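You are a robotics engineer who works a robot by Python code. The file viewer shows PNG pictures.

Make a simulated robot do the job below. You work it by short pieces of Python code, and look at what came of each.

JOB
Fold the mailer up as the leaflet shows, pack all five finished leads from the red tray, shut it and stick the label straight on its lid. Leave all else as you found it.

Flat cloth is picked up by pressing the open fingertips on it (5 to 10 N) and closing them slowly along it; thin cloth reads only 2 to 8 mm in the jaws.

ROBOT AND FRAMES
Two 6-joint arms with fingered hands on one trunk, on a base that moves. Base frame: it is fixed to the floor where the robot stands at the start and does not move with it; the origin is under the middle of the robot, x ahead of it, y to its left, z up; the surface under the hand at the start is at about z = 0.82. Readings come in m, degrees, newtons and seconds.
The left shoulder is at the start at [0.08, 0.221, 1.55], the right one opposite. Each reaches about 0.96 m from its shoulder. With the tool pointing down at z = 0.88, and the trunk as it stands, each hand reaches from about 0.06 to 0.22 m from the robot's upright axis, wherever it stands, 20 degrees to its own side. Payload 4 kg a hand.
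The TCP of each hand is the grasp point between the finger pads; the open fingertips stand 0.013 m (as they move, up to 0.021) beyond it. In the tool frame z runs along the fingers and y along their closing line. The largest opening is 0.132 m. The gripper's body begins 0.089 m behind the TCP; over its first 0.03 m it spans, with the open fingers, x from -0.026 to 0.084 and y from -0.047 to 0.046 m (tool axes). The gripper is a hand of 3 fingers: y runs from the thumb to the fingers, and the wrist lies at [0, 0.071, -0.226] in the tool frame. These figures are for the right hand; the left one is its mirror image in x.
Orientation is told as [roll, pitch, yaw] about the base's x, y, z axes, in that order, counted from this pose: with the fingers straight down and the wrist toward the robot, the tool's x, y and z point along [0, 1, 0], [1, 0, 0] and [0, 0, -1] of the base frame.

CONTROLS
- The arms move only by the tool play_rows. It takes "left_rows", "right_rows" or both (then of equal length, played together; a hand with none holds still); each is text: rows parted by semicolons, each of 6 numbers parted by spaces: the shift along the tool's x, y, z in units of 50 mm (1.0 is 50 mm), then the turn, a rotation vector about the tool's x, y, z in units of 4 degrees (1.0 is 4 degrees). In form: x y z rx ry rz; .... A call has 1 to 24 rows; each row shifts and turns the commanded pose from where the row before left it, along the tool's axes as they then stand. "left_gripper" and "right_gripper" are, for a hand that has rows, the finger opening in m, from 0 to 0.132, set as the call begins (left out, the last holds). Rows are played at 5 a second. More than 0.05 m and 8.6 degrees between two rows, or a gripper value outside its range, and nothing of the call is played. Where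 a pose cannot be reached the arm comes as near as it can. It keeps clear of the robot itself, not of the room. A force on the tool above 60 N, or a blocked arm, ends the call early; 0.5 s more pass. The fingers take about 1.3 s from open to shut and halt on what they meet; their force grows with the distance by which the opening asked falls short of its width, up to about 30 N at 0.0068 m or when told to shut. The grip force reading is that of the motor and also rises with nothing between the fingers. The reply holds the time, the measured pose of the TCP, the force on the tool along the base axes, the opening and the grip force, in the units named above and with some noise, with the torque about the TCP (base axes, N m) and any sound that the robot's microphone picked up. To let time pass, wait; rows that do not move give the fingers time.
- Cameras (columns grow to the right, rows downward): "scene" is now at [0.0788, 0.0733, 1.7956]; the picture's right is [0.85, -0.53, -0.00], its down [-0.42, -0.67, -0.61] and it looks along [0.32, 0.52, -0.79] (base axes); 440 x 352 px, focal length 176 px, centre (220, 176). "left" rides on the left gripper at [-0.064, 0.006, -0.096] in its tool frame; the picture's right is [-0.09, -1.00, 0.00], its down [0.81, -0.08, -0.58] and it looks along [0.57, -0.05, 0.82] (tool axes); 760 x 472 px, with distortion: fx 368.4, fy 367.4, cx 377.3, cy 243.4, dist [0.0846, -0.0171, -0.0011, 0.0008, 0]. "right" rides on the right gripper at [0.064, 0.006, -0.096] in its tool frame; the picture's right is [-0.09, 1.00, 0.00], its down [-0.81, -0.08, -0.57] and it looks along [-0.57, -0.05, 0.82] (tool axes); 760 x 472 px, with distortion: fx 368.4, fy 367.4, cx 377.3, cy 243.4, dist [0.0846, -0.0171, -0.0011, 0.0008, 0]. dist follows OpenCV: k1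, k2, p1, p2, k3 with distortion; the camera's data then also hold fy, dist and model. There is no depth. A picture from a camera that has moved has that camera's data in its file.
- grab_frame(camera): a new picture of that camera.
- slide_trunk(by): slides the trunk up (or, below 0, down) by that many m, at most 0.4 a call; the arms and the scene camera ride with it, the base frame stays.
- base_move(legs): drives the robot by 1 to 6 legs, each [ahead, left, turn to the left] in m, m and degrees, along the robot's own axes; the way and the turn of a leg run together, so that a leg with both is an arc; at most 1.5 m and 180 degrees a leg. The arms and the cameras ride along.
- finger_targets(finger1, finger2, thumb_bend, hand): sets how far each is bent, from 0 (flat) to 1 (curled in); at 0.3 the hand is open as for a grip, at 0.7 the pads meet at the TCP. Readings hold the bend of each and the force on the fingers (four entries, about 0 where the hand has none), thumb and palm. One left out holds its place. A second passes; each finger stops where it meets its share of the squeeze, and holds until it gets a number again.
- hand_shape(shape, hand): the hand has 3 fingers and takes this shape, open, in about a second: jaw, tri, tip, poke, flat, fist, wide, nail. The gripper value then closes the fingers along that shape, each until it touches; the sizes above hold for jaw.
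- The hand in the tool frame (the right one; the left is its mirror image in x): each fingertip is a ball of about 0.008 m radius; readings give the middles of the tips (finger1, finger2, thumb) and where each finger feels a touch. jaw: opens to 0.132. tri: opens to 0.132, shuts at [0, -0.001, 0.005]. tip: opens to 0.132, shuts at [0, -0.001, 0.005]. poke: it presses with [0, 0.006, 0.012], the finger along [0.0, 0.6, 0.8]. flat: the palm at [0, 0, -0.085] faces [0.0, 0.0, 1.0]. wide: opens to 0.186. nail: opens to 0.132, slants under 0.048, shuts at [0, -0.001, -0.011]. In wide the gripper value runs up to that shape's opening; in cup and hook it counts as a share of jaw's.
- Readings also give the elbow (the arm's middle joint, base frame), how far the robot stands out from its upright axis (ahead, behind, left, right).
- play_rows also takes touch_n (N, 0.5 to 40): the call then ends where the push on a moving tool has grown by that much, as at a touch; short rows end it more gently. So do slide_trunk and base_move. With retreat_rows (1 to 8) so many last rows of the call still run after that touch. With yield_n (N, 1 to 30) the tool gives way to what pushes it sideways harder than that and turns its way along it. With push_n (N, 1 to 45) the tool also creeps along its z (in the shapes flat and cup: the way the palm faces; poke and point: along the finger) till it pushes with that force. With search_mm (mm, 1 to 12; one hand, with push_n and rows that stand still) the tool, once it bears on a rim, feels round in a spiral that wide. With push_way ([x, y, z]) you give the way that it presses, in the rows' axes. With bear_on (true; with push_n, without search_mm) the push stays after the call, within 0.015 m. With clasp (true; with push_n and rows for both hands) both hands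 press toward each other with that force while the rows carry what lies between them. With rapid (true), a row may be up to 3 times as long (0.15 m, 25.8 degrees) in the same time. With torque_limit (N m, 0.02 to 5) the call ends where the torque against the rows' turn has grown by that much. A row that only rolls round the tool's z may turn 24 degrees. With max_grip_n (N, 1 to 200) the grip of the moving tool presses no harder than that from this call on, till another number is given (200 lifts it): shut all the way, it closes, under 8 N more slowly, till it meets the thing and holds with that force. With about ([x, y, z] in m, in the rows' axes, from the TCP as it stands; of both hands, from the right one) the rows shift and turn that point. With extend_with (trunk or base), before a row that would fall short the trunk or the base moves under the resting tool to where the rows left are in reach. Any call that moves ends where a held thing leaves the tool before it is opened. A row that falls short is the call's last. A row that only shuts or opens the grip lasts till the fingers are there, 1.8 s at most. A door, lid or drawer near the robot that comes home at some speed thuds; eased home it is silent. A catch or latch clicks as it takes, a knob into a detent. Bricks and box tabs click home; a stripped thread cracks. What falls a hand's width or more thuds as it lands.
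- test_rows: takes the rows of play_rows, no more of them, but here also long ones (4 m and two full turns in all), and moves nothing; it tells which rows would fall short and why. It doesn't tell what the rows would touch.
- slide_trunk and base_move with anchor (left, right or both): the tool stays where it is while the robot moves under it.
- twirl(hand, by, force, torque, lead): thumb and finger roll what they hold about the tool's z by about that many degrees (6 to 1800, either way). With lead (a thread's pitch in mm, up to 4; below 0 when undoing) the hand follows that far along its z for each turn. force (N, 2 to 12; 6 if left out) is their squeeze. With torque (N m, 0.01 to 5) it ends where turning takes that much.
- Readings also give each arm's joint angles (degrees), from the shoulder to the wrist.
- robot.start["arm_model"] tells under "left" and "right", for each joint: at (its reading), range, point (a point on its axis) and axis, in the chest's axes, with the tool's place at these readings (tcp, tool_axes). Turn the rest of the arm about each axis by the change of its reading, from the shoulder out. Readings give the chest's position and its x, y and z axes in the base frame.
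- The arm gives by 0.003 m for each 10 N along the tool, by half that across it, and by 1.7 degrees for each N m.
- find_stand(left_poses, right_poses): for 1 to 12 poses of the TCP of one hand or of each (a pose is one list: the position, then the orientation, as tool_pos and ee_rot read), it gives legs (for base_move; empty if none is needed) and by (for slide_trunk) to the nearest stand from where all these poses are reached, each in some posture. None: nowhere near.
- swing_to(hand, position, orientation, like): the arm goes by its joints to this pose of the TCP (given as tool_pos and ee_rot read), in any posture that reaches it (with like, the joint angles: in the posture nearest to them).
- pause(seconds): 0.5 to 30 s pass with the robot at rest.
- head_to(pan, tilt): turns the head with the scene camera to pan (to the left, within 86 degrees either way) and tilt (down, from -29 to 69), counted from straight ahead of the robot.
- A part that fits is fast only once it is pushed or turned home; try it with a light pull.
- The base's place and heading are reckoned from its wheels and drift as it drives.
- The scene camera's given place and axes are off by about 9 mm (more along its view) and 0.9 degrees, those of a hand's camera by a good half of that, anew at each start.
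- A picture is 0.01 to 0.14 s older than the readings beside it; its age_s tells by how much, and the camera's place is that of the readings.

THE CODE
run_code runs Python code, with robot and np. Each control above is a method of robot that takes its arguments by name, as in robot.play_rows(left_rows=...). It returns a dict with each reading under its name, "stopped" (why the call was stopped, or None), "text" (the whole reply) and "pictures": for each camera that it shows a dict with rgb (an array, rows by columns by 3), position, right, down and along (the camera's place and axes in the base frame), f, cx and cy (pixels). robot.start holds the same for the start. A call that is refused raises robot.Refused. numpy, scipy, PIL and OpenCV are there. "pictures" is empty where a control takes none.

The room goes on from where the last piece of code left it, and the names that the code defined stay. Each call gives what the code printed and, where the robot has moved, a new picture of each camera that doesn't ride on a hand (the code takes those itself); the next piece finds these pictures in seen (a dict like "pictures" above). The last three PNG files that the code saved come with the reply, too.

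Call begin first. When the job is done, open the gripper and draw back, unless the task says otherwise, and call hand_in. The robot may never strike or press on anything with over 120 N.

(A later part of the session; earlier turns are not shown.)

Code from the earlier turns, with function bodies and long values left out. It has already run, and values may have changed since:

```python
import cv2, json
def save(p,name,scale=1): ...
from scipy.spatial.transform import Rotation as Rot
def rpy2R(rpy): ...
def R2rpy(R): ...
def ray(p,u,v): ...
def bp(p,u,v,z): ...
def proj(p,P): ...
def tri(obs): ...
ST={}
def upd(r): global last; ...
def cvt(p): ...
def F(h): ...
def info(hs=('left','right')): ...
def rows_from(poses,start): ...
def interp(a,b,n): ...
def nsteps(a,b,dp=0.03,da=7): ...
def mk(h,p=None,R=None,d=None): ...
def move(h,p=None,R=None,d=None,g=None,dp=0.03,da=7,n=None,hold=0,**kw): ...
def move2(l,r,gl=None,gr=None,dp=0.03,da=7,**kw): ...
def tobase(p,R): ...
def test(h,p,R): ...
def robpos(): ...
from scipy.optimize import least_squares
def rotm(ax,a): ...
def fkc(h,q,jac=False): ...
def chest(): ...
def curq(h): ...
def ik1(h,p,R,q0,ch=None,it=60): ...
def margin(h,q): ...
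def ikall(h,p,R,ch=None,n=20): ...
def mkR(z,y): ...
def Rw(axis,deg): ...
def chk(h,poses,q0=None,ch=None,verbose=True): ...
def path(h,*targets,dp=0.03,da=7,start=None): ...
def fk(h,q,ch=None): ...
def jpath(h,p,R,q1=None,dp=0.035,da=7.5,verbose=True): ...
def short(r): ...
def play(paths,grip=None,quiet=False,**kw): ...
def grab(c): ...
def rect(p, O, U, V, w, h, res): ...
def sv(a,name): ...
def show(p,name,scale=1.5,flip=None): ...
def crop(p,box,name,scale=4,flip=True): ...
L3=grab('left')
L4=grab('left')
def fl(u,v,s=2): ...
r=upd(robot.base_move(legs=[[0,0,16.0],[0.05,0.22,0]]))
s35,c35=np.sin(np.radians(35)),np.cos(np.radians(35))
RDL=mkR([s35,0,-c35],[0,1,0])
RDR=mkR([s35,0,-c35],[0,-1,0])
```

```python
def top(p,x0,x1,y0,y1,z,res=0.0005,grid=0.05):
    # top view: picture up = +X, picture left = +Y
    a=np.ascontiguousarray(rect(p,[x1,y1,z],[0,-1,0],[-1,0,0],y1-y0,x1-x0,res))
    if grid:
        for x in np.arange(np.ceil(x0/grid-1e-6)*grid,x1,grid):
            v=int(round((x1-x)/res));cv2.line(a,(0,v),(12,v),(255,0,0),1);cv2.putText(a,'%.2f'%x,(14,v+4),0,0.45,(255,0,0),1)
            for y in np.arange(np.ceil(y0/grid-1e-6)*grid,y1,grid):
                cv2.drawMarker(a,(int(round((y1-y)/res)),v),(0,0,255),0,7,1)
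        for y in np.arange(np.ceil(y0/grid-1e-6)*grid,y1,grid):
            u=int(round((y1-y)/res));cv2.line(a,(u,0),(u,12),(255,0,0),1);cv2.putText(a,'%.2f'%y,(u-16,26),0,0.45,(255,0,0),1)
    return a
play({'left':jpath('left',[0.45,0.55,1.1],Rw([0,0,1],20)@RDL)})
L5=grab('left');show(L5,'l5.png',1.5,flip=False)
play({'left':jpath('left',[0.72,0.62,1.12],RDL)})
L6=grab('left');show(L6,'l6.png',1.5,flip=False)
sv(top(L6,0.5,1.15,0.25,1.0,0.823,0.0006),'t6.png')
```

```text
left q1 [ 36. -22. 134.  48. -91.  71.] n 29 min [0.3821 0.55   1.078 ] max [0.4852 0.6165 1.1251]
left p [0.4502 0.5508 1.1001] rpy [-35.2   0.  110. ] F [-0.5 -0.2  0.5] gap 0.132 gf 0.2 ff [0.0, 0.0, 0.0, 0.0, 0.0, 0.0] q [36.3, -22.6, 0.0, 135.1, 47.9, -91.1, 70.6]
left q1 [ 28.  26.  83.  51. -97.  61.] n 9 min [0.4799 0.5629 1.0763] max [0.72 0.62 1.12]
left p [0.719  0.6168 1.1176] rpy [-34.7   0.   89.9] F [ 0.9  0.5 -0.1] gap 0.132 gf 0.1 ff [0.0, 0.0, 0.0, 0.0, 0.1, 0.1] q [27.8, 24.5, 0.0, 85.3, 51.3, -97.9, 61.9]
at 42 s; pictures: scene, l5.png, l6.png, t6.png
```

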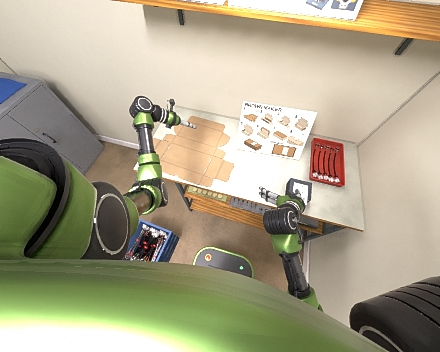

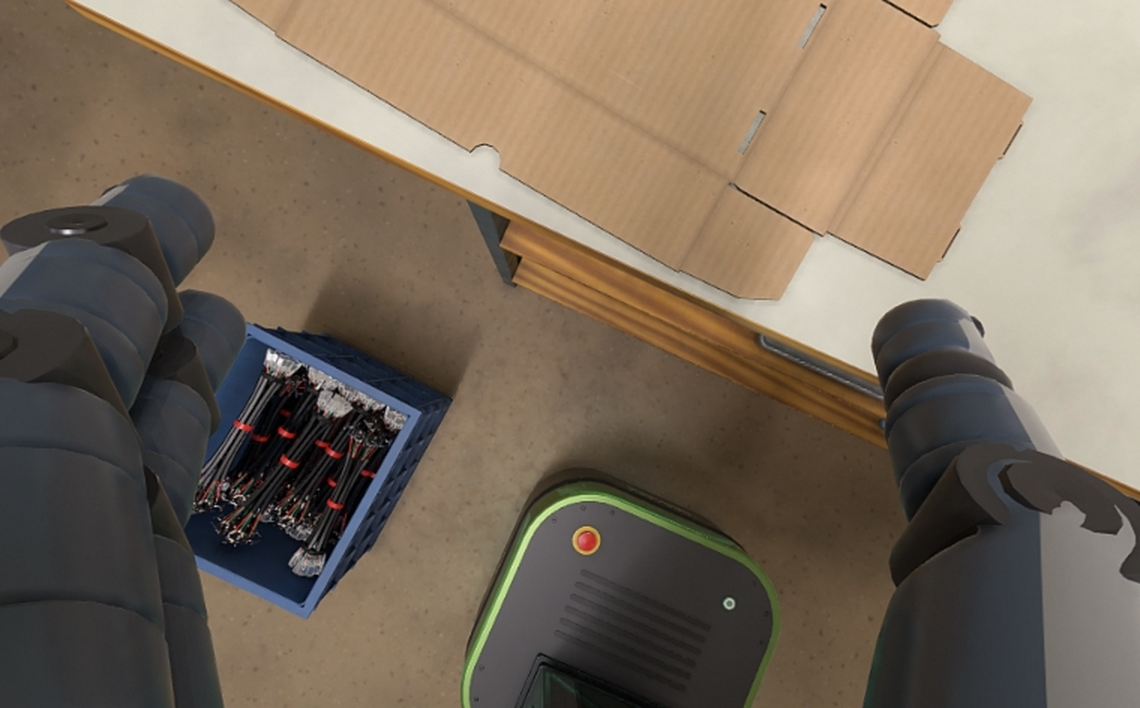

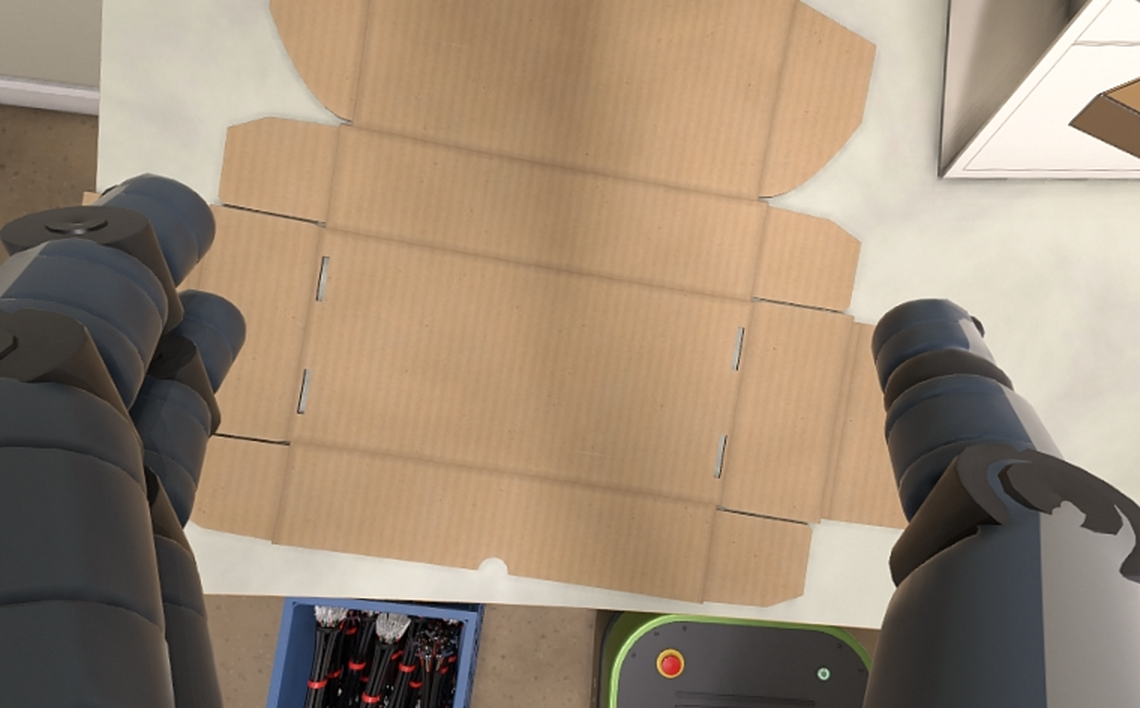

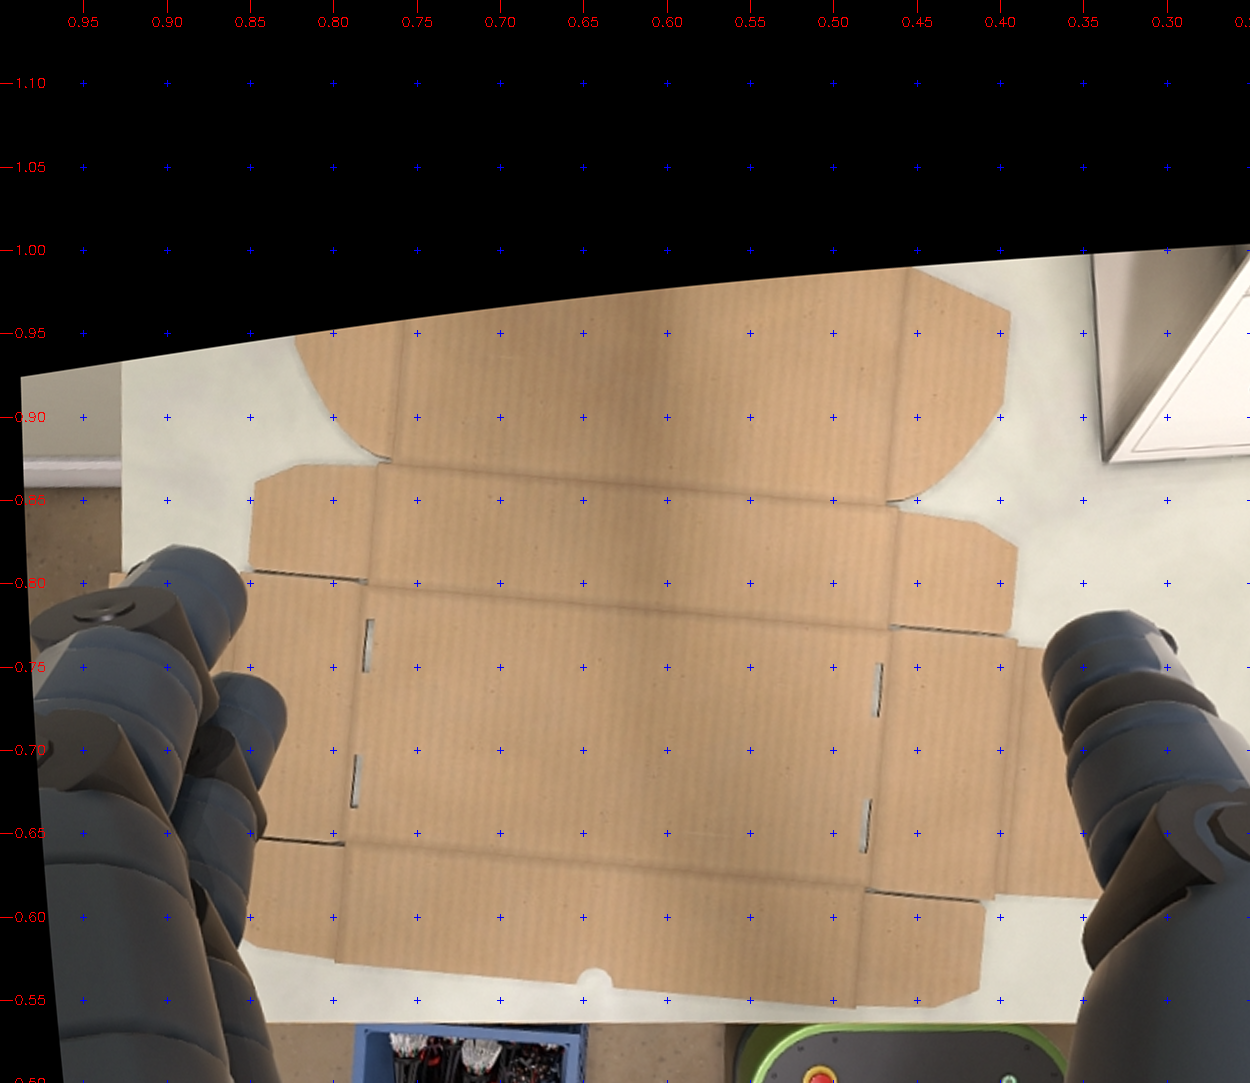

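```python
k=1.5
print('rim FR',tri([(L5,421/k,412/k),(L6,479/k,604/k)]))
print('rim FL',tri([(L5,248/k,323/k),(L6,287/k,598/k)]))
print('rim BR',bp(L5,305/k,617/k,0.22))
print('estop',tri([(L5,586/k,540/k),(L6,670/k,663/k)]))
print('led',tri([(L5,729/k,603/k),(L6,823/k,674/k)]))
for z in [0.05,0.15,0.2]:
    print(z,'base left',bp(L5,485/k,590/k,z),'front',bp(L5,660/k,505/k,z),'right',bp(L5,775/k,650/k,z))
print('leg',bp(L5,510/k,285/k,0.0),bp(L5,500/k,250/k,0.6))
print(robpos())
```

```text
rim FR (array([0.2928, 0.6929, 0.2771]), [0.004, 0.004])
rim FL (array([0.3218, 0.9755, 0.3403]), [0.0011, 0.0011])
rim BR [-0.1152  0.7356  0.22  ]
estop (array([0.2002, 0.3494, 0.2529]), [0.0007, 0.0007])
led (array([0.2037, 0.0815, 0.2597]), [0.0001, 0.0001])
0.05 base left [-0.0276  0.4583  0.05  ] front [0.2786 0.1935 0.05  ] right [ 0.1019 -0.1481  0.05  ]
0.15 base left [0.0129 0.4664 0.15  ] front [0.2928 0.2243 0.15  ] right [ 0.1313 -0.088   0.15  ]
0.2 base left [0.0332 0.4705 0.2   ] front [0.2999 0.2397 0.2   ] right [ 0.146  -0.0579  0.2   ]
leg [0.5779 0.6789 0.    ] [0.5427 0.6425 0.6   ]
(array([0.049 , 0.2194]), 0.40000000000000036)
at 42 s; pictures: none, as the robot has not moved
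```

```python
r=upd(robot.base_move(legs=[[0.09,0.15,0]]));short(r);print(robpos(),r['stands out'])
upd(robot.head_to(pan=20,tilt=62))
def grab(c):
    p=cvt(robot.grab_frame(camera=c)['pictures'][c]);p['cam']=c
    if c in ST: p['tool']=(ST[c][0].copy(),ST[c][1].copy())
    return p
def settle(t=0.5): return upd(robot.pause(seconds=t))
CL=[]
for p,R in [([0.86,0.66,1.14],RDL),([0.68,0.52,1.02],Rw([0,0,1],60)@RDL),([0.66,0.72,1.0],mkR([0.1,0.1,-1],[-1,0,0])),([0.62,0.55,1.0],mkR([0.05,0,-1],[-1,-1,0])),([0.55,0.66,0.98],mkR([0.1,0,-1],[0,-1,0]))]:
    print(p,[s.round(0).tolist() for s in ikall('left',p,R,n=12)])
```

```text
(array([0.1367, 0.3706]), 0.29999999999999893) [0.698, 0.29, 0.531, 0.359]
[0.86, 0.66, 1.14] [[15.0, 27.0, 84.0, 47.0, -90.0, 71.0], [15.0, 27.0, 84.0, -133.0, 90.0, -109.0]]
[0.68, 0.52, 1.02] [[-23.0, -2.0, 103.0, -25.0, -56.0, 165.0], [-23.0, -2.0, 103.0, 155.0, 56.0, -15.0]]
[0.66, 0.72, 1.0] [[17.0, -1.0, 104.0, 10.0, -58.0, 158.0]]
[0.62, 0.55, 1.0] [[-14.0, -3.0, 108.0, 145.0, 80.0, 58.0], [-14.0, -3.0, 108.0, -35.0, -80.0, -122.0]]
[0.55, 0.66, 0.98] [[0.0, -10.0, 111.0, -40.0, -94.0, -94.0], [0.0, -10.0, 111.0, 140.0, 94.0, 86.0]]
at 46 s; pictures: scene
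```

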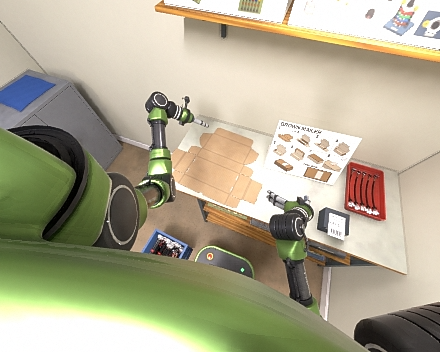

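```python
def jgo(h,p,R,q1=None,zmin=None,**kw):
    pa=jpath(h,p,R,q1)
    if zmin is not None: assert min(x[0][2] for x in pa)>=zmin, 'dips'
    return play({h:pa},**kw)
CL=[]
for p,R in [([0.88,0.64,1.14],RDL),([0.72,0.62,1.08],RDL),([0.66,0.56,1.02],Rw([0,0,1],55)@RDL),([0.68,0.70,1.0],mkR([0.2,0.0,-1],[-1,0.3,0])),([0.66,0.6,1.02],mkR([0.1,0,-1],[1,1.5,0]))]:
    try:
        jgo('left',p,R,zmin=0.93,quiet=True);settle();CL.append(grab('left'))
    except Exception as e: print('skip',p,e)
for p,R in [([0.62,0.66,1.0],mkR([0.1,0,-1],[0,-1,0])),([0.62,0.55,1.0],mkR([0.1,0,-1],[-0.6,-1,0]))]:
    try:
        jgo('left',p,R,zmin=0.92,quiet=True);settle();CL.append(grab('left'))
    except Exception as e: print('skip',p,e)
info()
ims=[cv2.resize(top(p,0.5,1.15,0.25,1.0,0.822,0.001,0),(500,433)) for p in CL]
while len(ims)%3: ims.append(ims[0]*0)
sv(np.vstack([np.hstack(ims[i:i+3]) for i in range(0,len(ims),3)]),'m.png')
```

```text
left q1 [ 13.  30.  81.  47. -87.  71.] n 5 min [0.8277 0.64   1.1224] max [0.88   0.7377 1.14  ]
left q1 [ 15.   3. 108.  48. -89.  71.] n 6 min [0.72 0.62 1.08] max [0.8515 0.6366 1.1229]
left q1 [-16.  -8. 109. -15. -52. 152.] n 9 min [0.66   0.56   1.0164] max [0.7102 0.6186 1.0642]
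left q1 [ 20.   0. 101.  31. -60. 136.] n 6 min [0.6647 0.5859 0.9922] max [0.68   0.7    1.0055]
skip [0.66, 0.6, 1.02] no IK
left q1 [  0.   1. 103. 140.  96.  84.] n 24 min [0.62 0.66 1.  ] max [0.8149 0.7717 1.1902]
left q1 [-16.  -3. 107. 140.  87.  73.] n 5 min [0.62   0.55   0.9965] max [0.6255 0.6331 1.    ]
left p [0.6179 0.551  1.0057] rpy [   5.     2.9 -120.8] F [0.  0.  0.2] gap 0.132 gf 0.0 ff [0.0, 0.0, 0.0, 0.0, 0.0, 0.0] q [-16.2, -3.4, 0.0, 108.6, 140.1, 87.7, 72.2]
right p [0.5702 0.2308 1.1193] rpy [-45.3  -0.3 106.2] F [-0.8 -0.4 -0.9] gap 0.1317 gf 0.1 ff [0.0, 0.1, 0.1, 0.1, 0.0, 0.0] q [-30.5, -25.2, 0.0, 135.8, -50.1, -81.2, -63.8]
at 63 s; pictures: scene, m.png
```

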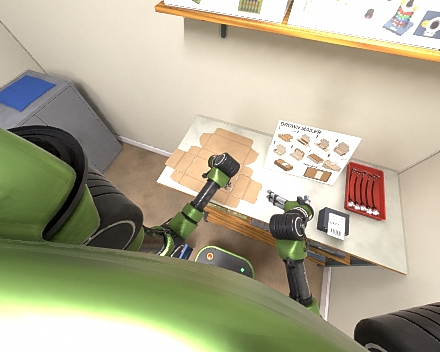

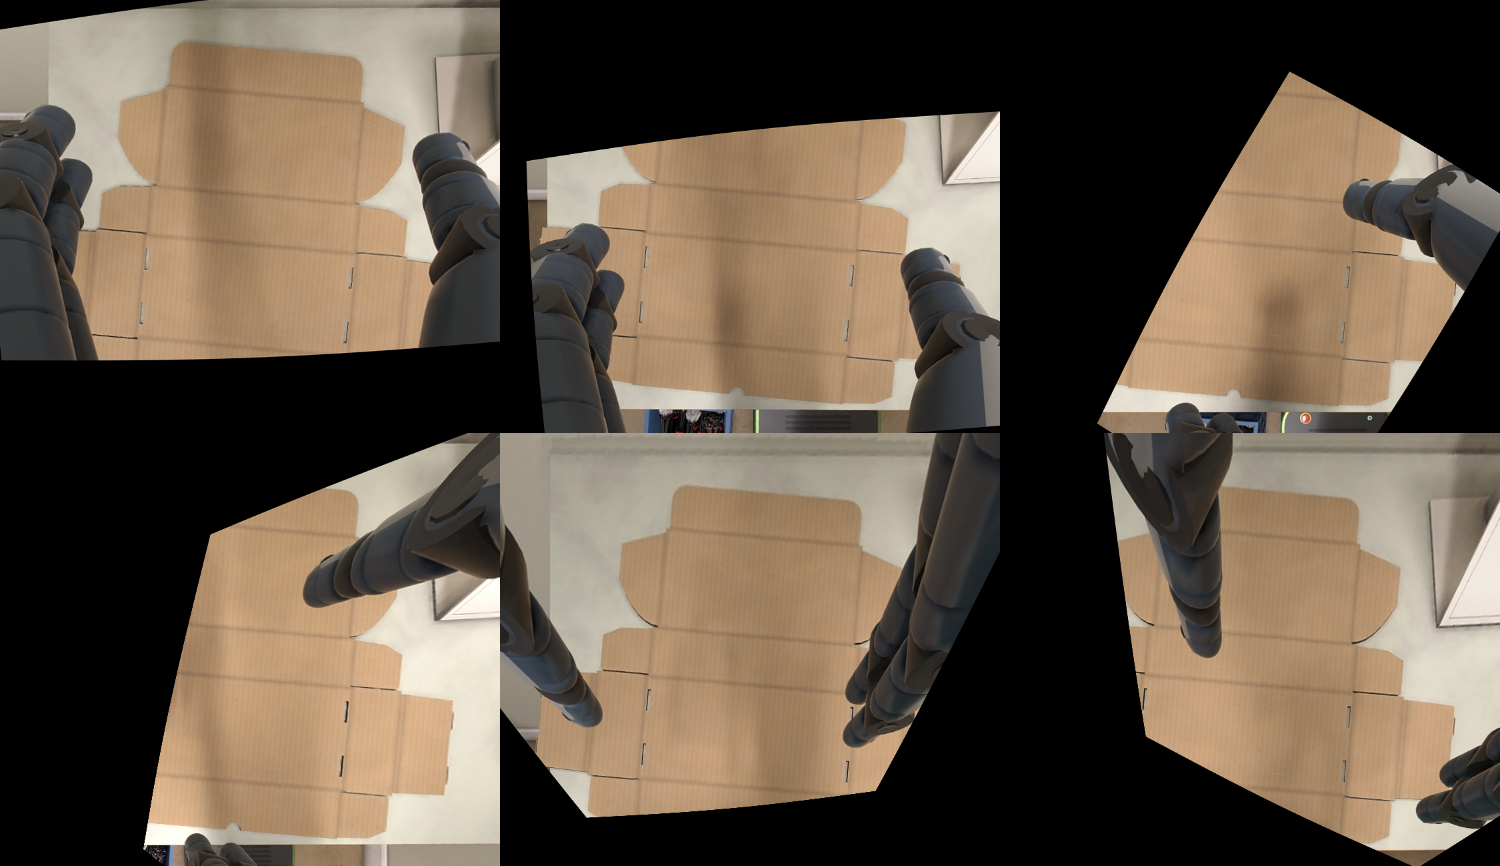

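```python
move('left',p=[0.52,0.85,1.05],R=mkR([0.2,0,-1],[0,-1,0]))
CR=[]
for p,R in [([0.6,0.5,1.02],mkR([0.1,0,-1],[0,1,0])),([0.62,0.56,1.02],mkR([0.15,0.1,-1],[-0.8,1,0])),([0.66,0.56,1.04],mkR([0.2,0.1,-1],[-1,0.1,0])),([0.72,0.58,1.08],Rw([0,0,1],-35)@RDR),([0.72,0.56,1.1],Rw([0,0,1],5)@RDR)]:
    try:
        print([s.round(0).tolist() for s in ikall('right',p,R,n=12)])
        jgo('right',p,R,zmin=0.93,quiet=True);settle();CR.append(grab('right'))
    except Exception as e: print('skip',p,e)
info()
ims=[cv2.resize(top(p,0.5,1.15,0.25,1.0,0.822,0.001,0),(500,433)) for p in CR]
while len(ims)%3: ims.append(ims[0]*0)
sv(np.vstack([np.hstack(ims[i:i+3]) for i in range(0,len(ims),3)]),'m.png')
```

```text
left p [0.5201 0.8548 1.0466] rpy [ 11.4  -0.1 -90.1] F [-0.   0.7 -0.7] gap 0.132 gf 0.1 ff [0.1, 0.0, 0.1, 0.0, 0.0, 0.0] q [36.6, -6.6, 0.0, 119.2, 154.6, 79.7, 54.4]
[]
skip [0.6, 0.5, 1.02] no IK
[[-53.0, 28.0, 69.0, -42.0, -97.0, -77.0], [-53.0, 28.0, 69.0, 138.0, 97.0, 103.0]]
right q1 [-53.  28.  69. -42. -97. -77.] n 11 min [0.5834 0.2549 1.0093] max [0.6363 0.56   1.0974]
[[-50.0, 22.0, 79.0, -40.0, -69.0, -117.0], [-50.0, 22.0, 79.0, 140.0, 69.0, 63.0]]
right q1 [ -50.   22.   79.  -40.  -69. -117.] n 7 min [0.6253 0.5595 1.0202] max [0.66   0.5617 1.04  ]
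[[-51.0, 32.0, 66.0, -29.0, -55.0, 171.0], [-51.0, 32.0, 66.0, 151.0, 55.0, -9.0]]
right q1 [-51.  32.  66. 151.  55.  -9.] n 48 min [0.5897 0.573  1.0397] max [0.8048 0.798  1.3829]
!! right hand out of reach, approached as far as the arm can: row 12 (row 12: the arm would meet the other arm; short by 0.006 m and 2.0 degrees)
[[-41.0, 21.0, 87.0, 18.0, -60.0, 111.0], [-41.0, 21.0, 87.0, -162.0, 60.0, -69.0]]
right q1 [ -41.   21.   87. -162.   60.  -69.] n 26 min [0.6086 0.56   1.1   ] max [0.72   0.7804 1.2569]
left p [0.5215 0.8558 1.0479] rpy [ 11.3   0.1 -90.1] F [-0.  -0.1  0. ] gap 0.132 gf 0.0 ff [0.1, 0.0, 0.0, 0.0, 0.0, 0.1] q [36.5, -6.7, 0.0, 119.4, 154.3, 79.7, 54.5]
right p [0.7197 0.5591 1.0986] rpy [ 34.7  -0.1 -85.1] F [-0.1 -0.7  0. ] gap 0.1317 gf 0.0 ff [0.1, 0.1, 0.0, 0.1, 0.0, 0.0] q [-40.8, 20.3, 0.0, 88.5, -162.6, 60.6, -68.7]
at 82 s; pictures: scene, m.png
```

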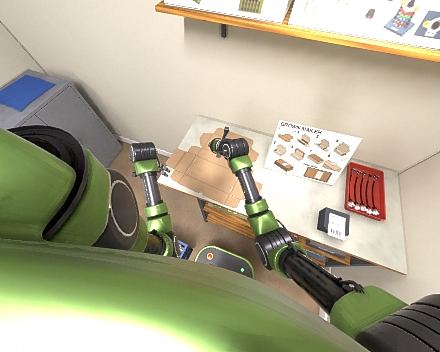

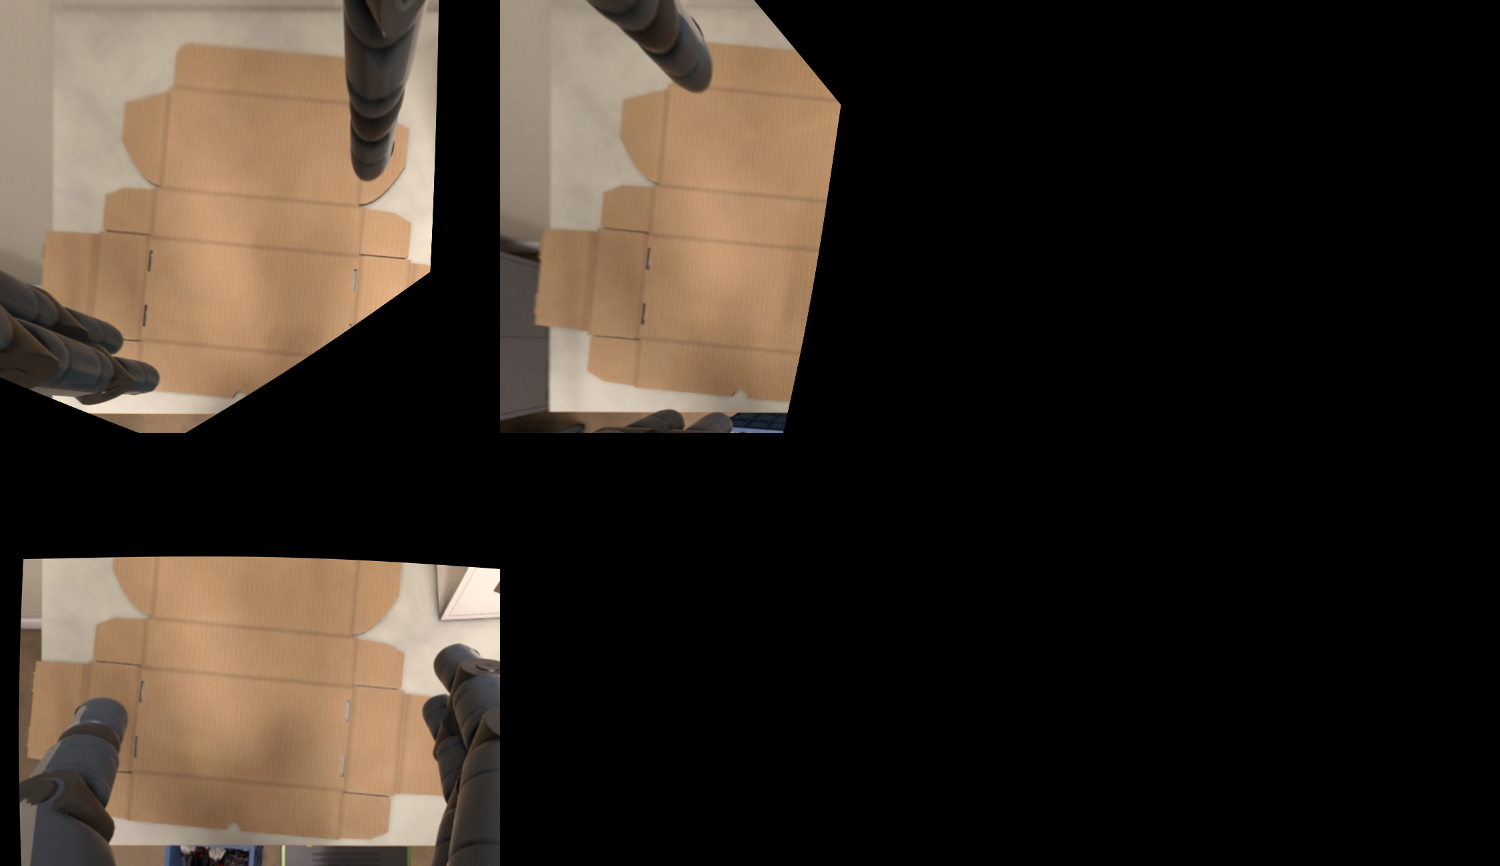

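```python
Z0=0.822
res=0.0005;X0,X1,Y0,Y1=0.5,1.15,0.25,1.0
def hp(a):
    g=a.astype(np.float32)
    g=np.dstack([g.mean(2),(g[...,0]-g[...,2])])
    return cv2.GaussianBlur(g,(0,0),2)-cv2.GaussianBlur(g,(0,0),14)
feats={'sRF':(0.654,0.481,1),'sRB':(0.736,0.474,1),'sLF':(0.681,0.786,1),'sLB':(0.762,0.779,1),'notch':(0.563,0.643,1),'cRB':(0.848,0.462,1),'cLB':(0.874,0.77,1),'eRB':(0.77,0.394,1),'eRF':(0.61,0.407,1),'eLB':(0.807,0.85,0),'dR':(0.963,0.395,0),'dL':(1.0,0.82,0),'tR':(1.06,0.455,0),'tL':(1.083,0.74,0),'nR':(0.995,0.458,0),'nL':(1.018,0.75,0),'eR2':(0.825,0.39,1),'eL2':(0.862,0.845,1),'eRF2':(0.553,0.42,1)}
views=CL+[CR[0],CR[1],CR[3]]
T=[top(p,X0,X1,Y0,Y1,Z0,res,0) for p in views];H=[hp(t) for t in T]
obs=[]
for n,(x,y,ref) in feats.items():
    u=int(round((Y1-y)/res));v=int(round((X1-x)/res));w=36;s=24
    tp=H[ref][v-w:v+w+1,u-w:u+w+1]
    line=[]
    for i,p in enumerate(views):
        win=T[i][v-w-s:v+w+s+1,u-w-s:u+w+s+1]
        if (win.max(2)<75).mean()>0.04: continue
        m=cv2.matchTemplate(H[i][v-w-s:v+w+s+1,u-w-s:u+w+s+1],tp,cv2.TM_CCOEFF_NORMED)
        _,mx,_,(a,b)=cv2.minMaxLoc(m)
        if mx<0.65 or min(a,b)==0 or max(a,b)==2*s: continue
        da=0.5*(m[b,a-1]-m[b,a+1])/(m[b,a-1]-2*m[b,a]+m[b,a+1]);db=0.5*(m[b-1,a]-m[b+1,a])/(m[b-1,a]-2*m[b,a]+m[b+1,a])
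        P=[X1-(v+b+db-s)*res,Y1-(u+a+da-s)*res,Z0]
        obs.append((n,i,proj(p,P)[0]));line.append('%d:(%.1f,%.1f)'%(i,-(b+db-s)*.5,-(a+da-s)*.5))
    print(n,' '.join(line))
def corr(p,x):
    q=dict(p);C=np.stack([p['right'],p['down'],p['along']],1)
    U,_,Vt=np.linalg.svd(C);C=U@Vt
    q['position']=p['position']+C@x[:3]
    C=C@Rot.from_rotvec(x[3:6]).as_matrix()
    q['right'],q['down'],q['along']=C.T
    return q
names=list(feats)
def resid(x):
    cs=[corr(p,x[:6] if p['cam']=='left' else x[6:12]) for p in views]
    pts=x[13:].reshape(-1,2)
    r=[proj(cs[i],[*pts[names.index(n)],x[12]])[0]-uv for n,i,uv in obs]
    return np.r_[np.ravel(r),x[0:3]/0.008,x[3:6]/0.015,x[6:9]/0.008,x[9:12]/0.015,(pts-np.array([feats[n][:2] for n in names])).ravel()/0.05]
x0=np.r_[np.zeros(12),Z0,np.array([feats[n][:2] for n in names]).ravel()]
print('rms0',np.sqrt(np.mean(resid(x0)**2)))
sol=least_squares(resid,x0,loss='soft_l1',x_scale=0.01)
print('rms',np.sqrt(np.mean(sol.fun**2)),sol.x[:13])
print(np.sqrt(np.diag(np.linalg.inv(sol.jac.T@sol.jac)))[:13])
```

```text
sRF 0:(-2.3,0.9) 1:(-0.0,-0.0) 2:(-2.8,5.8) 3:(-3.2,8.6) 4:(-11.6,0.0) 5:(-11.0,4.0) 8:(-3.5,5.0)
sRB 0:(-3.1,1.0) 1:(-0.0,-0.0) 2:(-2.4,6.0) 3:(-4.4,8.7) 6:(-6.5,-4.6) 8:(-3.4,5.0)
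sLF 0:(-1.9,-0.8) 1:(-0.0,0.0) 6:(-5.4,-6.6) 7:(-2.7,-4.2) 8:(-2.8,7.1)
sLB 0:(-2.7,-0.7) 1:(-0.0,0.0) 6:(-6.1,-7.0) 7:(-2.3,-4.4) 8:(-2.2,6.6)
notch 1:(-0.0,0.0) 2:(-3.4,5.6) 3:(-3.7,6.1) 7:(-4.0,-4.4) 8:(-3.7,5.9)
cRB 0:(-3.2,1.2) 1:(-0.0,-0.0) 3:(-5.7,8.0) 6:(-7.6,-6.0) 8:(-3.5,5.4)
cLB 0:(-3.0,-0.7) 1:(0.0,0.0) 6:(-6.3,-6.6) 7:(-2.6,-4.5) 8:(-1.7,5.9)
eRB 
eRF 1:(-0.0,-0.0) 2:(-2.7,5.6) 3:(-3.0,9.2) 5:(-10.4,4.6) 8:(-3.6,5.5)
eLB 0:(0.0,0.0) 6:(-3.4,-6.9) 7:(0.2,-3.6) 8:(0.8,8.4)
dR 0:(-0.0,0.0)
dL 0:(-0.0,-0.0) 6:(-2.3,-6.0) 7:(2.1,-3.5)
tR 0:(-0.0,0.0)
tL 0:(-0.0,-0.0) 6:(-1.8,-6.8)
nR 0:(0.0,-0.0)
nL 0:(0.0,0.0) 6:(-2.8,-6.9)
eR2 0:(-3.5,1.5) 1:(-0.0,0.0) 3:(-5.2,9.5) 6:(-7.1,-4.2) 8:(-3.5,5.9)
eL2 1:(-0.0,-0.0) 6:(-5.9,-6.9) 7:(-2.2,-4.0) 8:(-1.6,7.3)
eRF2 3:(-1.7,8.6) 5:(-10.3,3.7)
rms0 4.092634809604395
rms 0.3492862691223507 [ 0.0025  0.0048  0.0046 -0.0037 -0.0061 -0.0036  0.0018  0.0025  0.0059 -0.0001  0.007  -0.0045  0.824 ]
[0.0013 0.0012 0.0012 0.0031 0.003  0.0024 0.0015 0.0013 0.0013 0.0029 0.0034 0.0025 0.0011]
at 82 s; pictures: none, as the robot has not moved
```

```python
CAL={'left':sol.x[:6].copy(),'right':sol.x[6:12].copy()}
def grab(c):
    p=cvt(robot.grab_frame(camera=c)['pictures'][c]);p['cam']=c
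    if c in CAL: p=corr(p,CAL[c])
    return p
VC=[corr(p,CAL[p['cam']]) for p in views]
pts=dict(zip(names,sol.x[13:].reshape(-1,2)))
ctr=(pts['sRF']+pts['sRB']+pts['sLF']+pts['sLB'])/4
dv=(pts['sLF']+pts['sLB']-pts['sRF']-pts['sRB'])/2
print(ctr,np.degrees(np.arctan2(-dv[0],dv[1])))
def topB(p,c,ang,x0,x1,y0,y1,z,res=0.0005,grid=0.02):
    ex=np.array([np.cos(np.radians(ang)),np.sin(np.radians(ang)),0]);ey=np.array([-ex[1],ex[0],0])
    a=np.ascontiguousarray(rect(p,np.array([c[0],c[1],z])+ex*x1+ey*y1,-ey,-ex,y1-y0,x1-x0,res))
    if grid:
        for x in np.arange(np.ceil(x0/grid-1e-6)*grid,x1,grid):
            v=int(round((x1-x)/res));cv2.putText(a,'%d'%round(x*1000),(2,v+4),0,0.4,(255,0,0),1)
            for y in np.arange(np.ceil(y0/grid-1e-6)*grid,y1,grid):
                cv2.drawMarker(a,(int(round((y1-y)/res)),v),(0,0,255),0,5,1)
        for y in np.arange(np.ceil(y0/grid-1e-6)*grid,y1,grid):
            u=int(round((y1-y)/res));cv2.putText(a,'%d'%round(y*1000),(u-12,12),0,0.35,(255,0,0),1)
    return a
ang=np.degrees(np.arctan2(-dv[0],dv[1]))
sv(topB(VC[0],ctr,ang,-0.08,0.40,-0.32,0.32,0.824),'a.png')
sv(topB(VC[3],ctr,ang,-0.18,0.18,-0.33,0.0,0.824,0.0003),'b.png')
sv(topB(VC[1],ctr,ang,-0.18,0.2,-0.32,0.32,0.824),'c.png')
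```

```text
[0.7023 0.6294] -4.7823723815889085
at 82 s; pictures: a.png, b.png, c.png
```

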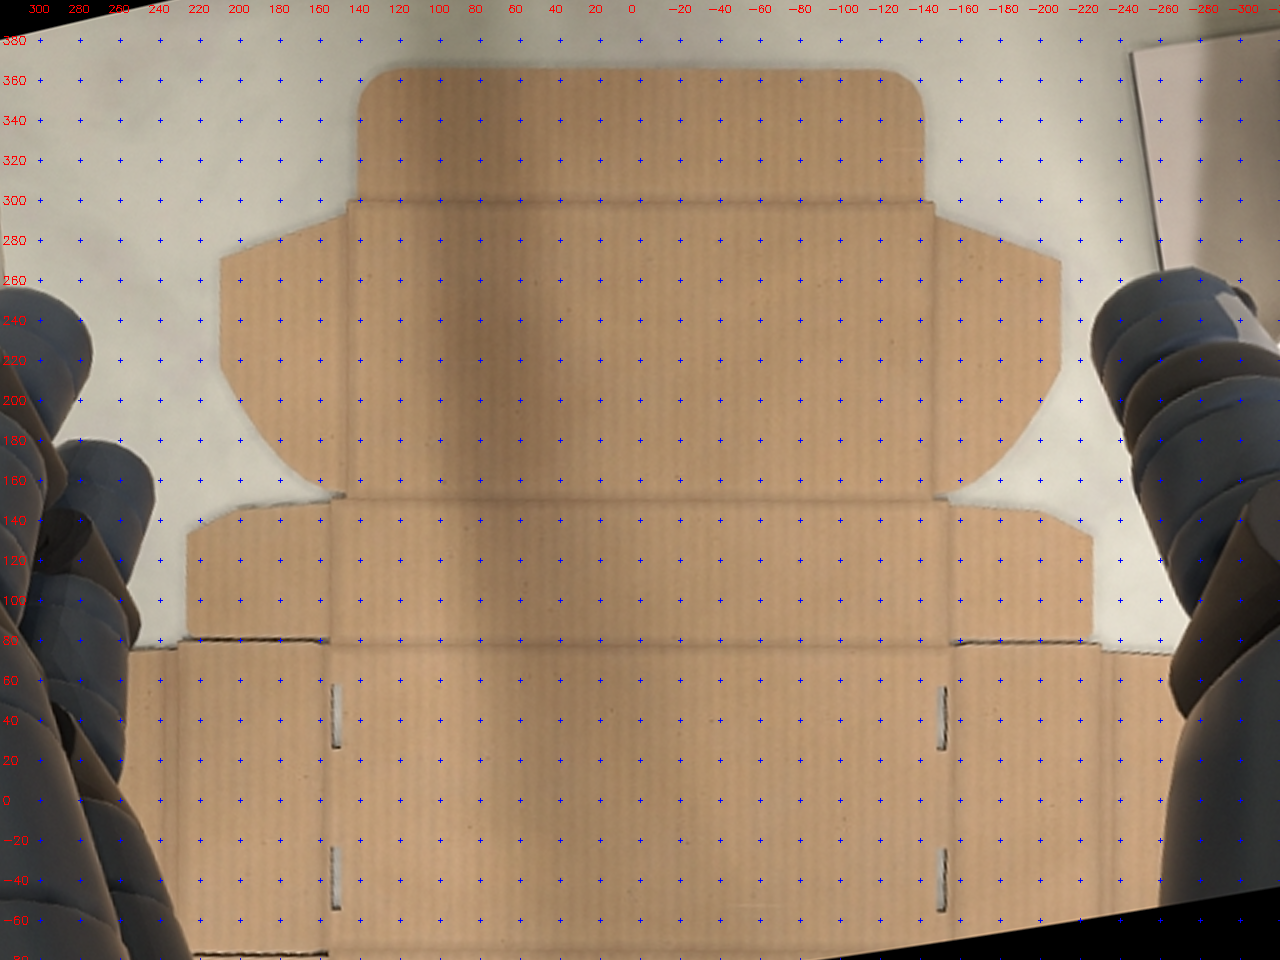

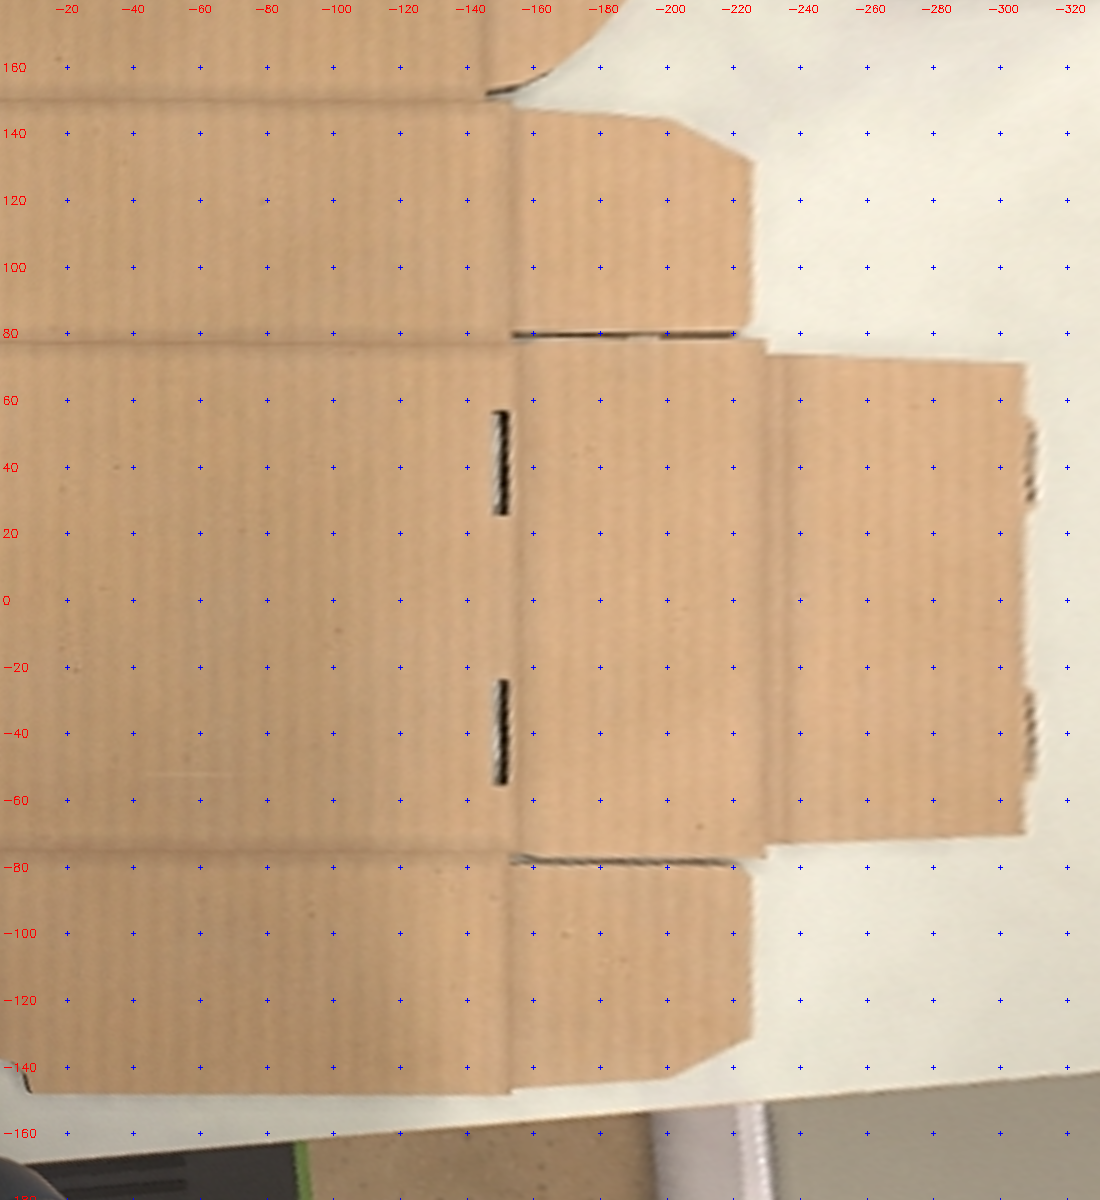

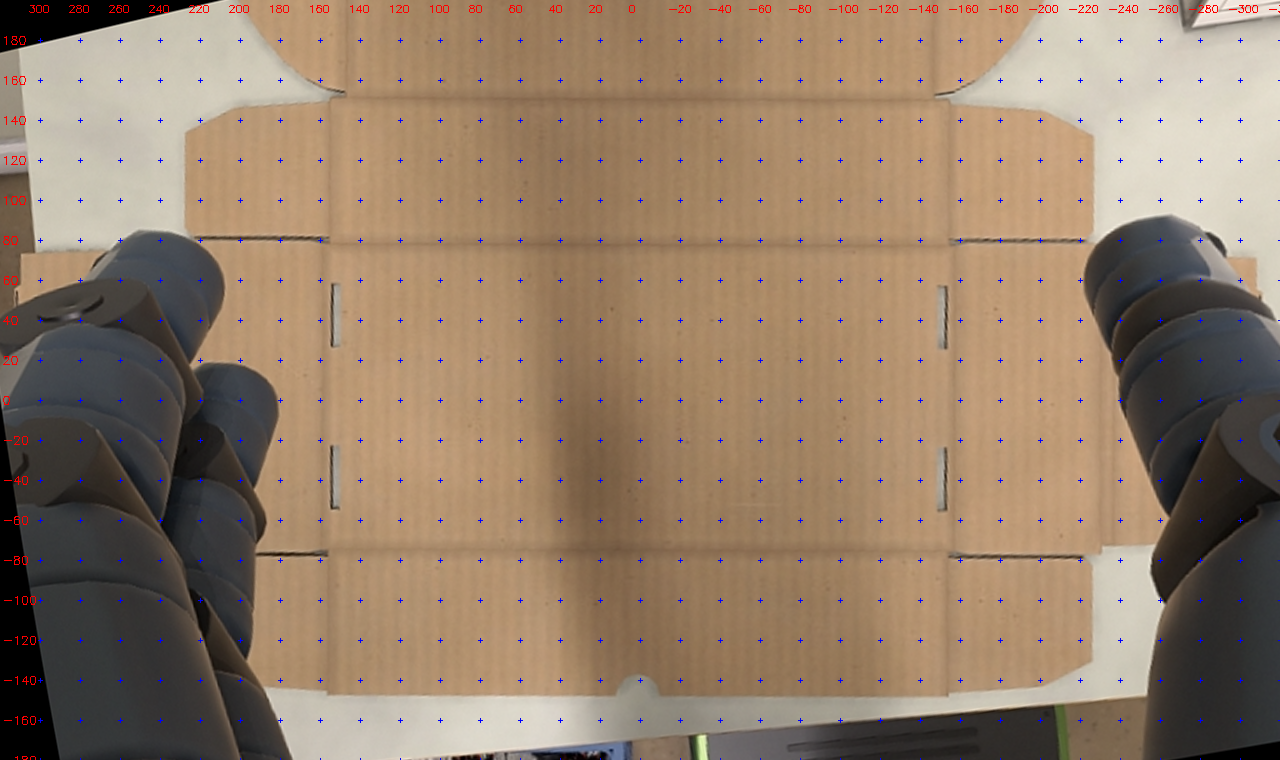

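```python
print(ikall('right',[0.76,0.52,0.98],mkR([0,0,-1],[0,-1,0])),curq('right'))
print(ikall('left',[0.58,0.6,1.03],mkR([0.75,-0.2,-0.66],[0,-1,0])),curq('left'))
pa=path('right',(np.array([0.76,0.52,0.98]),mkR([0,0,-1],[0,-1,0])));chk('right',pa)
pb=path('left',(np.array([0.58,0.66,1.03]),mkR([0.7,-0.3,-0.66],[-0.4,-1,0])));chk('left',pb)
```

```text
[array([ -28.8507,   46.8033,   29.9004, -140.1944,   61.3487,  -75.7813]), array([-28.8377,  46.8483,  29.8022,  39.8271, -61.3075, 104.1632])] [ -40.8   20.3   88.5 -162.6   60.6  -68.7]
[array([ -4.1711, -29.7133, 122.7048, 139.4611,  53.6821, 119.9334]), array([ -4.1378, -29.7095, 122.6856, -40.5297, -53.639 , -60.0798])] [ 36.5  -6.7 119.4 154.3  79.7  54.5]
right end q [ -29.   47.   30. -140.   61.  -76.] margin 5.1 bad []
left end q [ 22. -29. 122. 164.  34.  67.] margin 0.0 bad [(2, 0.01), (3, 0.03), (4, 0.047), (5, 0.06), (6, 0.069)]
at 82 s; pictures: none, as the robot has not moved
```

```python
def swing(h,p,R,flip=False,q=None):
    b=mk(h,p,R)
    if q is None:
        s=[x for x in ikall(h,*b) if (x[4]>0)==flip]
        assert s,'no IK in that posture'
        q=max(s,key=lambda x:margin(h,x))
    P,O=tobase(*b)
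    r=upd(robot.swing_to(hand=h,position=P,orientation=O,like=[float(q[0]),float(q[1]),0.0]+[float(v) for v in q[2:]]));short(r);info(h);return r
move('right',[0.72,0.42,1.02],mkR([0.1,0,-1],[0,-1,0]))
swing('left',[0.55,0.72,1.06],mkR([0.6,-0.3,-0.66],[-0.4,-1,0]))
move('right',[0.76,0.52,0.98],mkR([0.1,0,-1],[0,-1,0]))
move('left',[0.60,0.56,1.02],mkR([0.7,0,-0.66],[0,-1,0]))
settle();show(grab('left'),'l.png')
```

```text
right p [0.7195 0.4164 1.0199] rpy [  6.    0.2 -89.7] F [-0.2 -0.9  0.9] gap 0.1317 gf 0.1 ff [0.1, 0.1, 0.0, 0.1, 0.0, 0.0] q [-22.4, 21.6, 0.0, 79.8, -145.0, 80.6, -69.2]
Traceback (most recent call last):
  File "code24", line 11, in <module>
    swing('left',[0.55,0.72,1.06],mkR([0.6,-0.3,-0.66],[-0.4,-1,0]))
    ~~~~~^^^^^^^^^^^^^^^^^^^^^^^^^^^^^^^^^^^^^^^^^^^^^^^^^^^^^^^^^^^
  File "code24", line 9, in swing
    r=upd(robot.swing_to(hand=h,position=P,orientation=O,like=[float(q[0]),float(q[1]),0.0]+[float(v) for v in q[2:]]));short(r);info(h);return r
          ~~~~~~~~~~~~~~^^^^^^^^^^^^^^^^^^^^^^^^^^^^^^^^^^^^^^^^^^^^^^^^^^^^^^^^^^^^^^^^^^^^^^^^^^^^^^^^^^^^^^^^^^^^^^
Refused: it found no way there; nothing moved
at 83 s; pictures: scene
```

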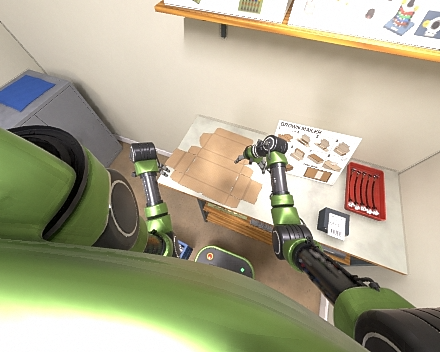

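```python
def qpath(h,qs,dp=0.035,da=7.5):
    q0=curq(h);off=ST[h][0]-fk(h,q0)[0];dense=[]
    for q1 in qs:
        q1=np.array(q1,float)
        for i in range(1,151):
            pp,RR=fk(h,q0+(q1-q0)*i/150);dense.append((pp+off,RR))
        q0=q1
    out=[];a=ST[h]
    for i,x in enumerate(dense):
        if i==len(dense)-1 or nsteps(a,dense[i+1],dp,da)>1: out.append(x);a=x
    P=np.array([o[0] for o in out]);print(h,'n',len(out),'min',P.min(0),'max',P.max(0))
    return out
pa=qpath('left',[[33,-5,112,140,30,60],[33,-5,112,90,25,40],[33,-5,112,90,-25,20],[30,-5,112,20,-35,-40],[22,-10,115,-25,-60,-100]])
chk('left',pa)
r=play({'left':pa})
```

```text
left n 56 min [0.5421 0.7513 1.0413] max [0.7483 1.0039 1.2999]
left end q [  22.   -9.  114.  -25.  -60. -100.] margin 11.9 bad []
left p [0.6396 0.762  1.0413] rpy [ 35.5  -0.3 -94.6] F [0.  0.5 0.4] gap 0.132 gf 0.0 ff [0.0, 0.0, 0.1, 0.1, 0.0, 0.0] q [21.4, -10.5, 0.0, 115.6, -25.6, -60.2, -99.3]
at 97 s; pictures: scene
```

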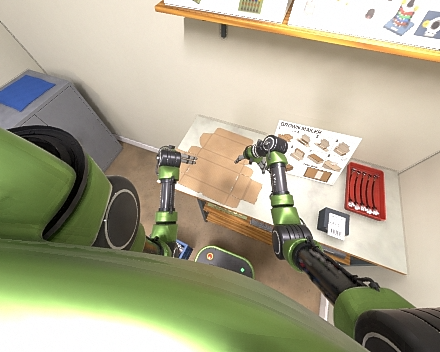

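```python
Rr_=mkR([0,0,-1],[-0.35,-1,0])
pa=path('right',(np.array([0.80,0.50,1.02]),Rr_));chk('right',pa)
Rl_=mkR([0.72,-0.3,-0.62],[-0.4,-1,0])
pb=path('left',(np.array([0.60,0.66,1.0]),Rl_));chk('left',pb)
play({'left':pb,'right':pa})
def sideview(h='right',cam='left'):
    p=grab(cam);P,R=ST[h]
    a=np.ascontiguousarray(rect(p,P+R@np.array([0,-0.13,-0.2]),R[:,1],R[:,2],0.26,0.24,0.0005))
    for yy in np.arange(-0.12,0.121,0.02):
        for zz in np.arange(-0.2,0.041,0.02):
            cv2.drawMarker(a,(int(round((yy+0.13)/0.0005)),int(round((zz+0.2)/0.0005))),(255,0,0) if abs(yy)<1e-6 or abs(zz)<1e-6 else (0,0,255),0,5,1)
    return a
ims=[]
settle();ims.append(sideview())
move('right',g=0.0,hold=5,quiet=True);ims.append(sideview());print(last['right_fingertips'],last['right_bend'])
for sh in ['poke','flat','fist','nail']:
    upd(robot.hand_shape(shape=sh,hand='right'))
    if sh=='nail': move('right',g=0.02,hold=5,quiet=True)
    settle();ims.append(sideview());print(sh,last['right_fingertips'],last['right_bend'])
sv(np.vstack([np.hstack(ims[:3]),np.hstack(ims[3:])]),'m.png');show(grab('left'),'l.png')
```

```text
right end q [ -27.   46.   39. -148.   58.  -54.] margin 15.6 bad []
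left end q [  21.  -26.  113.   -8.  -26. -108.] margin 31.4 bad []
!! left hand out of reach, approached as far as the arm can: row 4 (row 4: the arm would meet the robot's body; short by 0.017 m and 3.0 degrees)
left p [0.6083 0.6727 1.0072] rpy [  49.5   -0.7 -109.6] F [ 0.1 -0.8  0.3] gap 0.132 gf 0.0 ff [0.0, 0.0, 0.0, 0.1, 0.0, 0.0] q [20.0, -24.7, 0.0, 114.8, -12.8, -31.2, -103.4]
right p [0.7994 0.5018 1.022 ] rpy [  -0.1    0.  -109.5] F [-0.8 -0.3  0. ] gap 0.1317 gf 0.0 ff [0.0, 0.0, 0.0, 0.0, 0.0, 0.1] q [-26.9, 44.0, 0.0, 42.7, -149.0, 59.2, -52.9]
[[0.0124, 0.0003, 0.0031], [-0.012, 0.001, 0.0029], [-0.0003, 0.0016, 0.0002]] [0.73, 0.73, 0.74]
poke [[0.0122, 0.0133, -0.0229], [-0.0125, 0.0141, -0.0227], [-0.0002, 0.027, -0.0145]] [0.75, 0.75, 0.76]
flat [[0.0122, 0.0116, 0.014], [-0.0115, 0.0107, 0.0142], [-0.0003, 0.0201, 0.0028]] [0.64, 0.64, 0.04]
fist [[0.0114, -0.0336, -0.0758], [-0.012, -0.0336, -0.0757], [-0.0002, 0.0024, 0.005]] [1.0, 1.0, 0.7]
nail [[0.0119, -0.0156, -0.0301], [-0.0124, -0.0159, -0.03], [-0.0002, 0.0065, -0.0185]] [0.9, 0.9, 1.0]
at 119 s; pictures: scene, m.png, l.png
```

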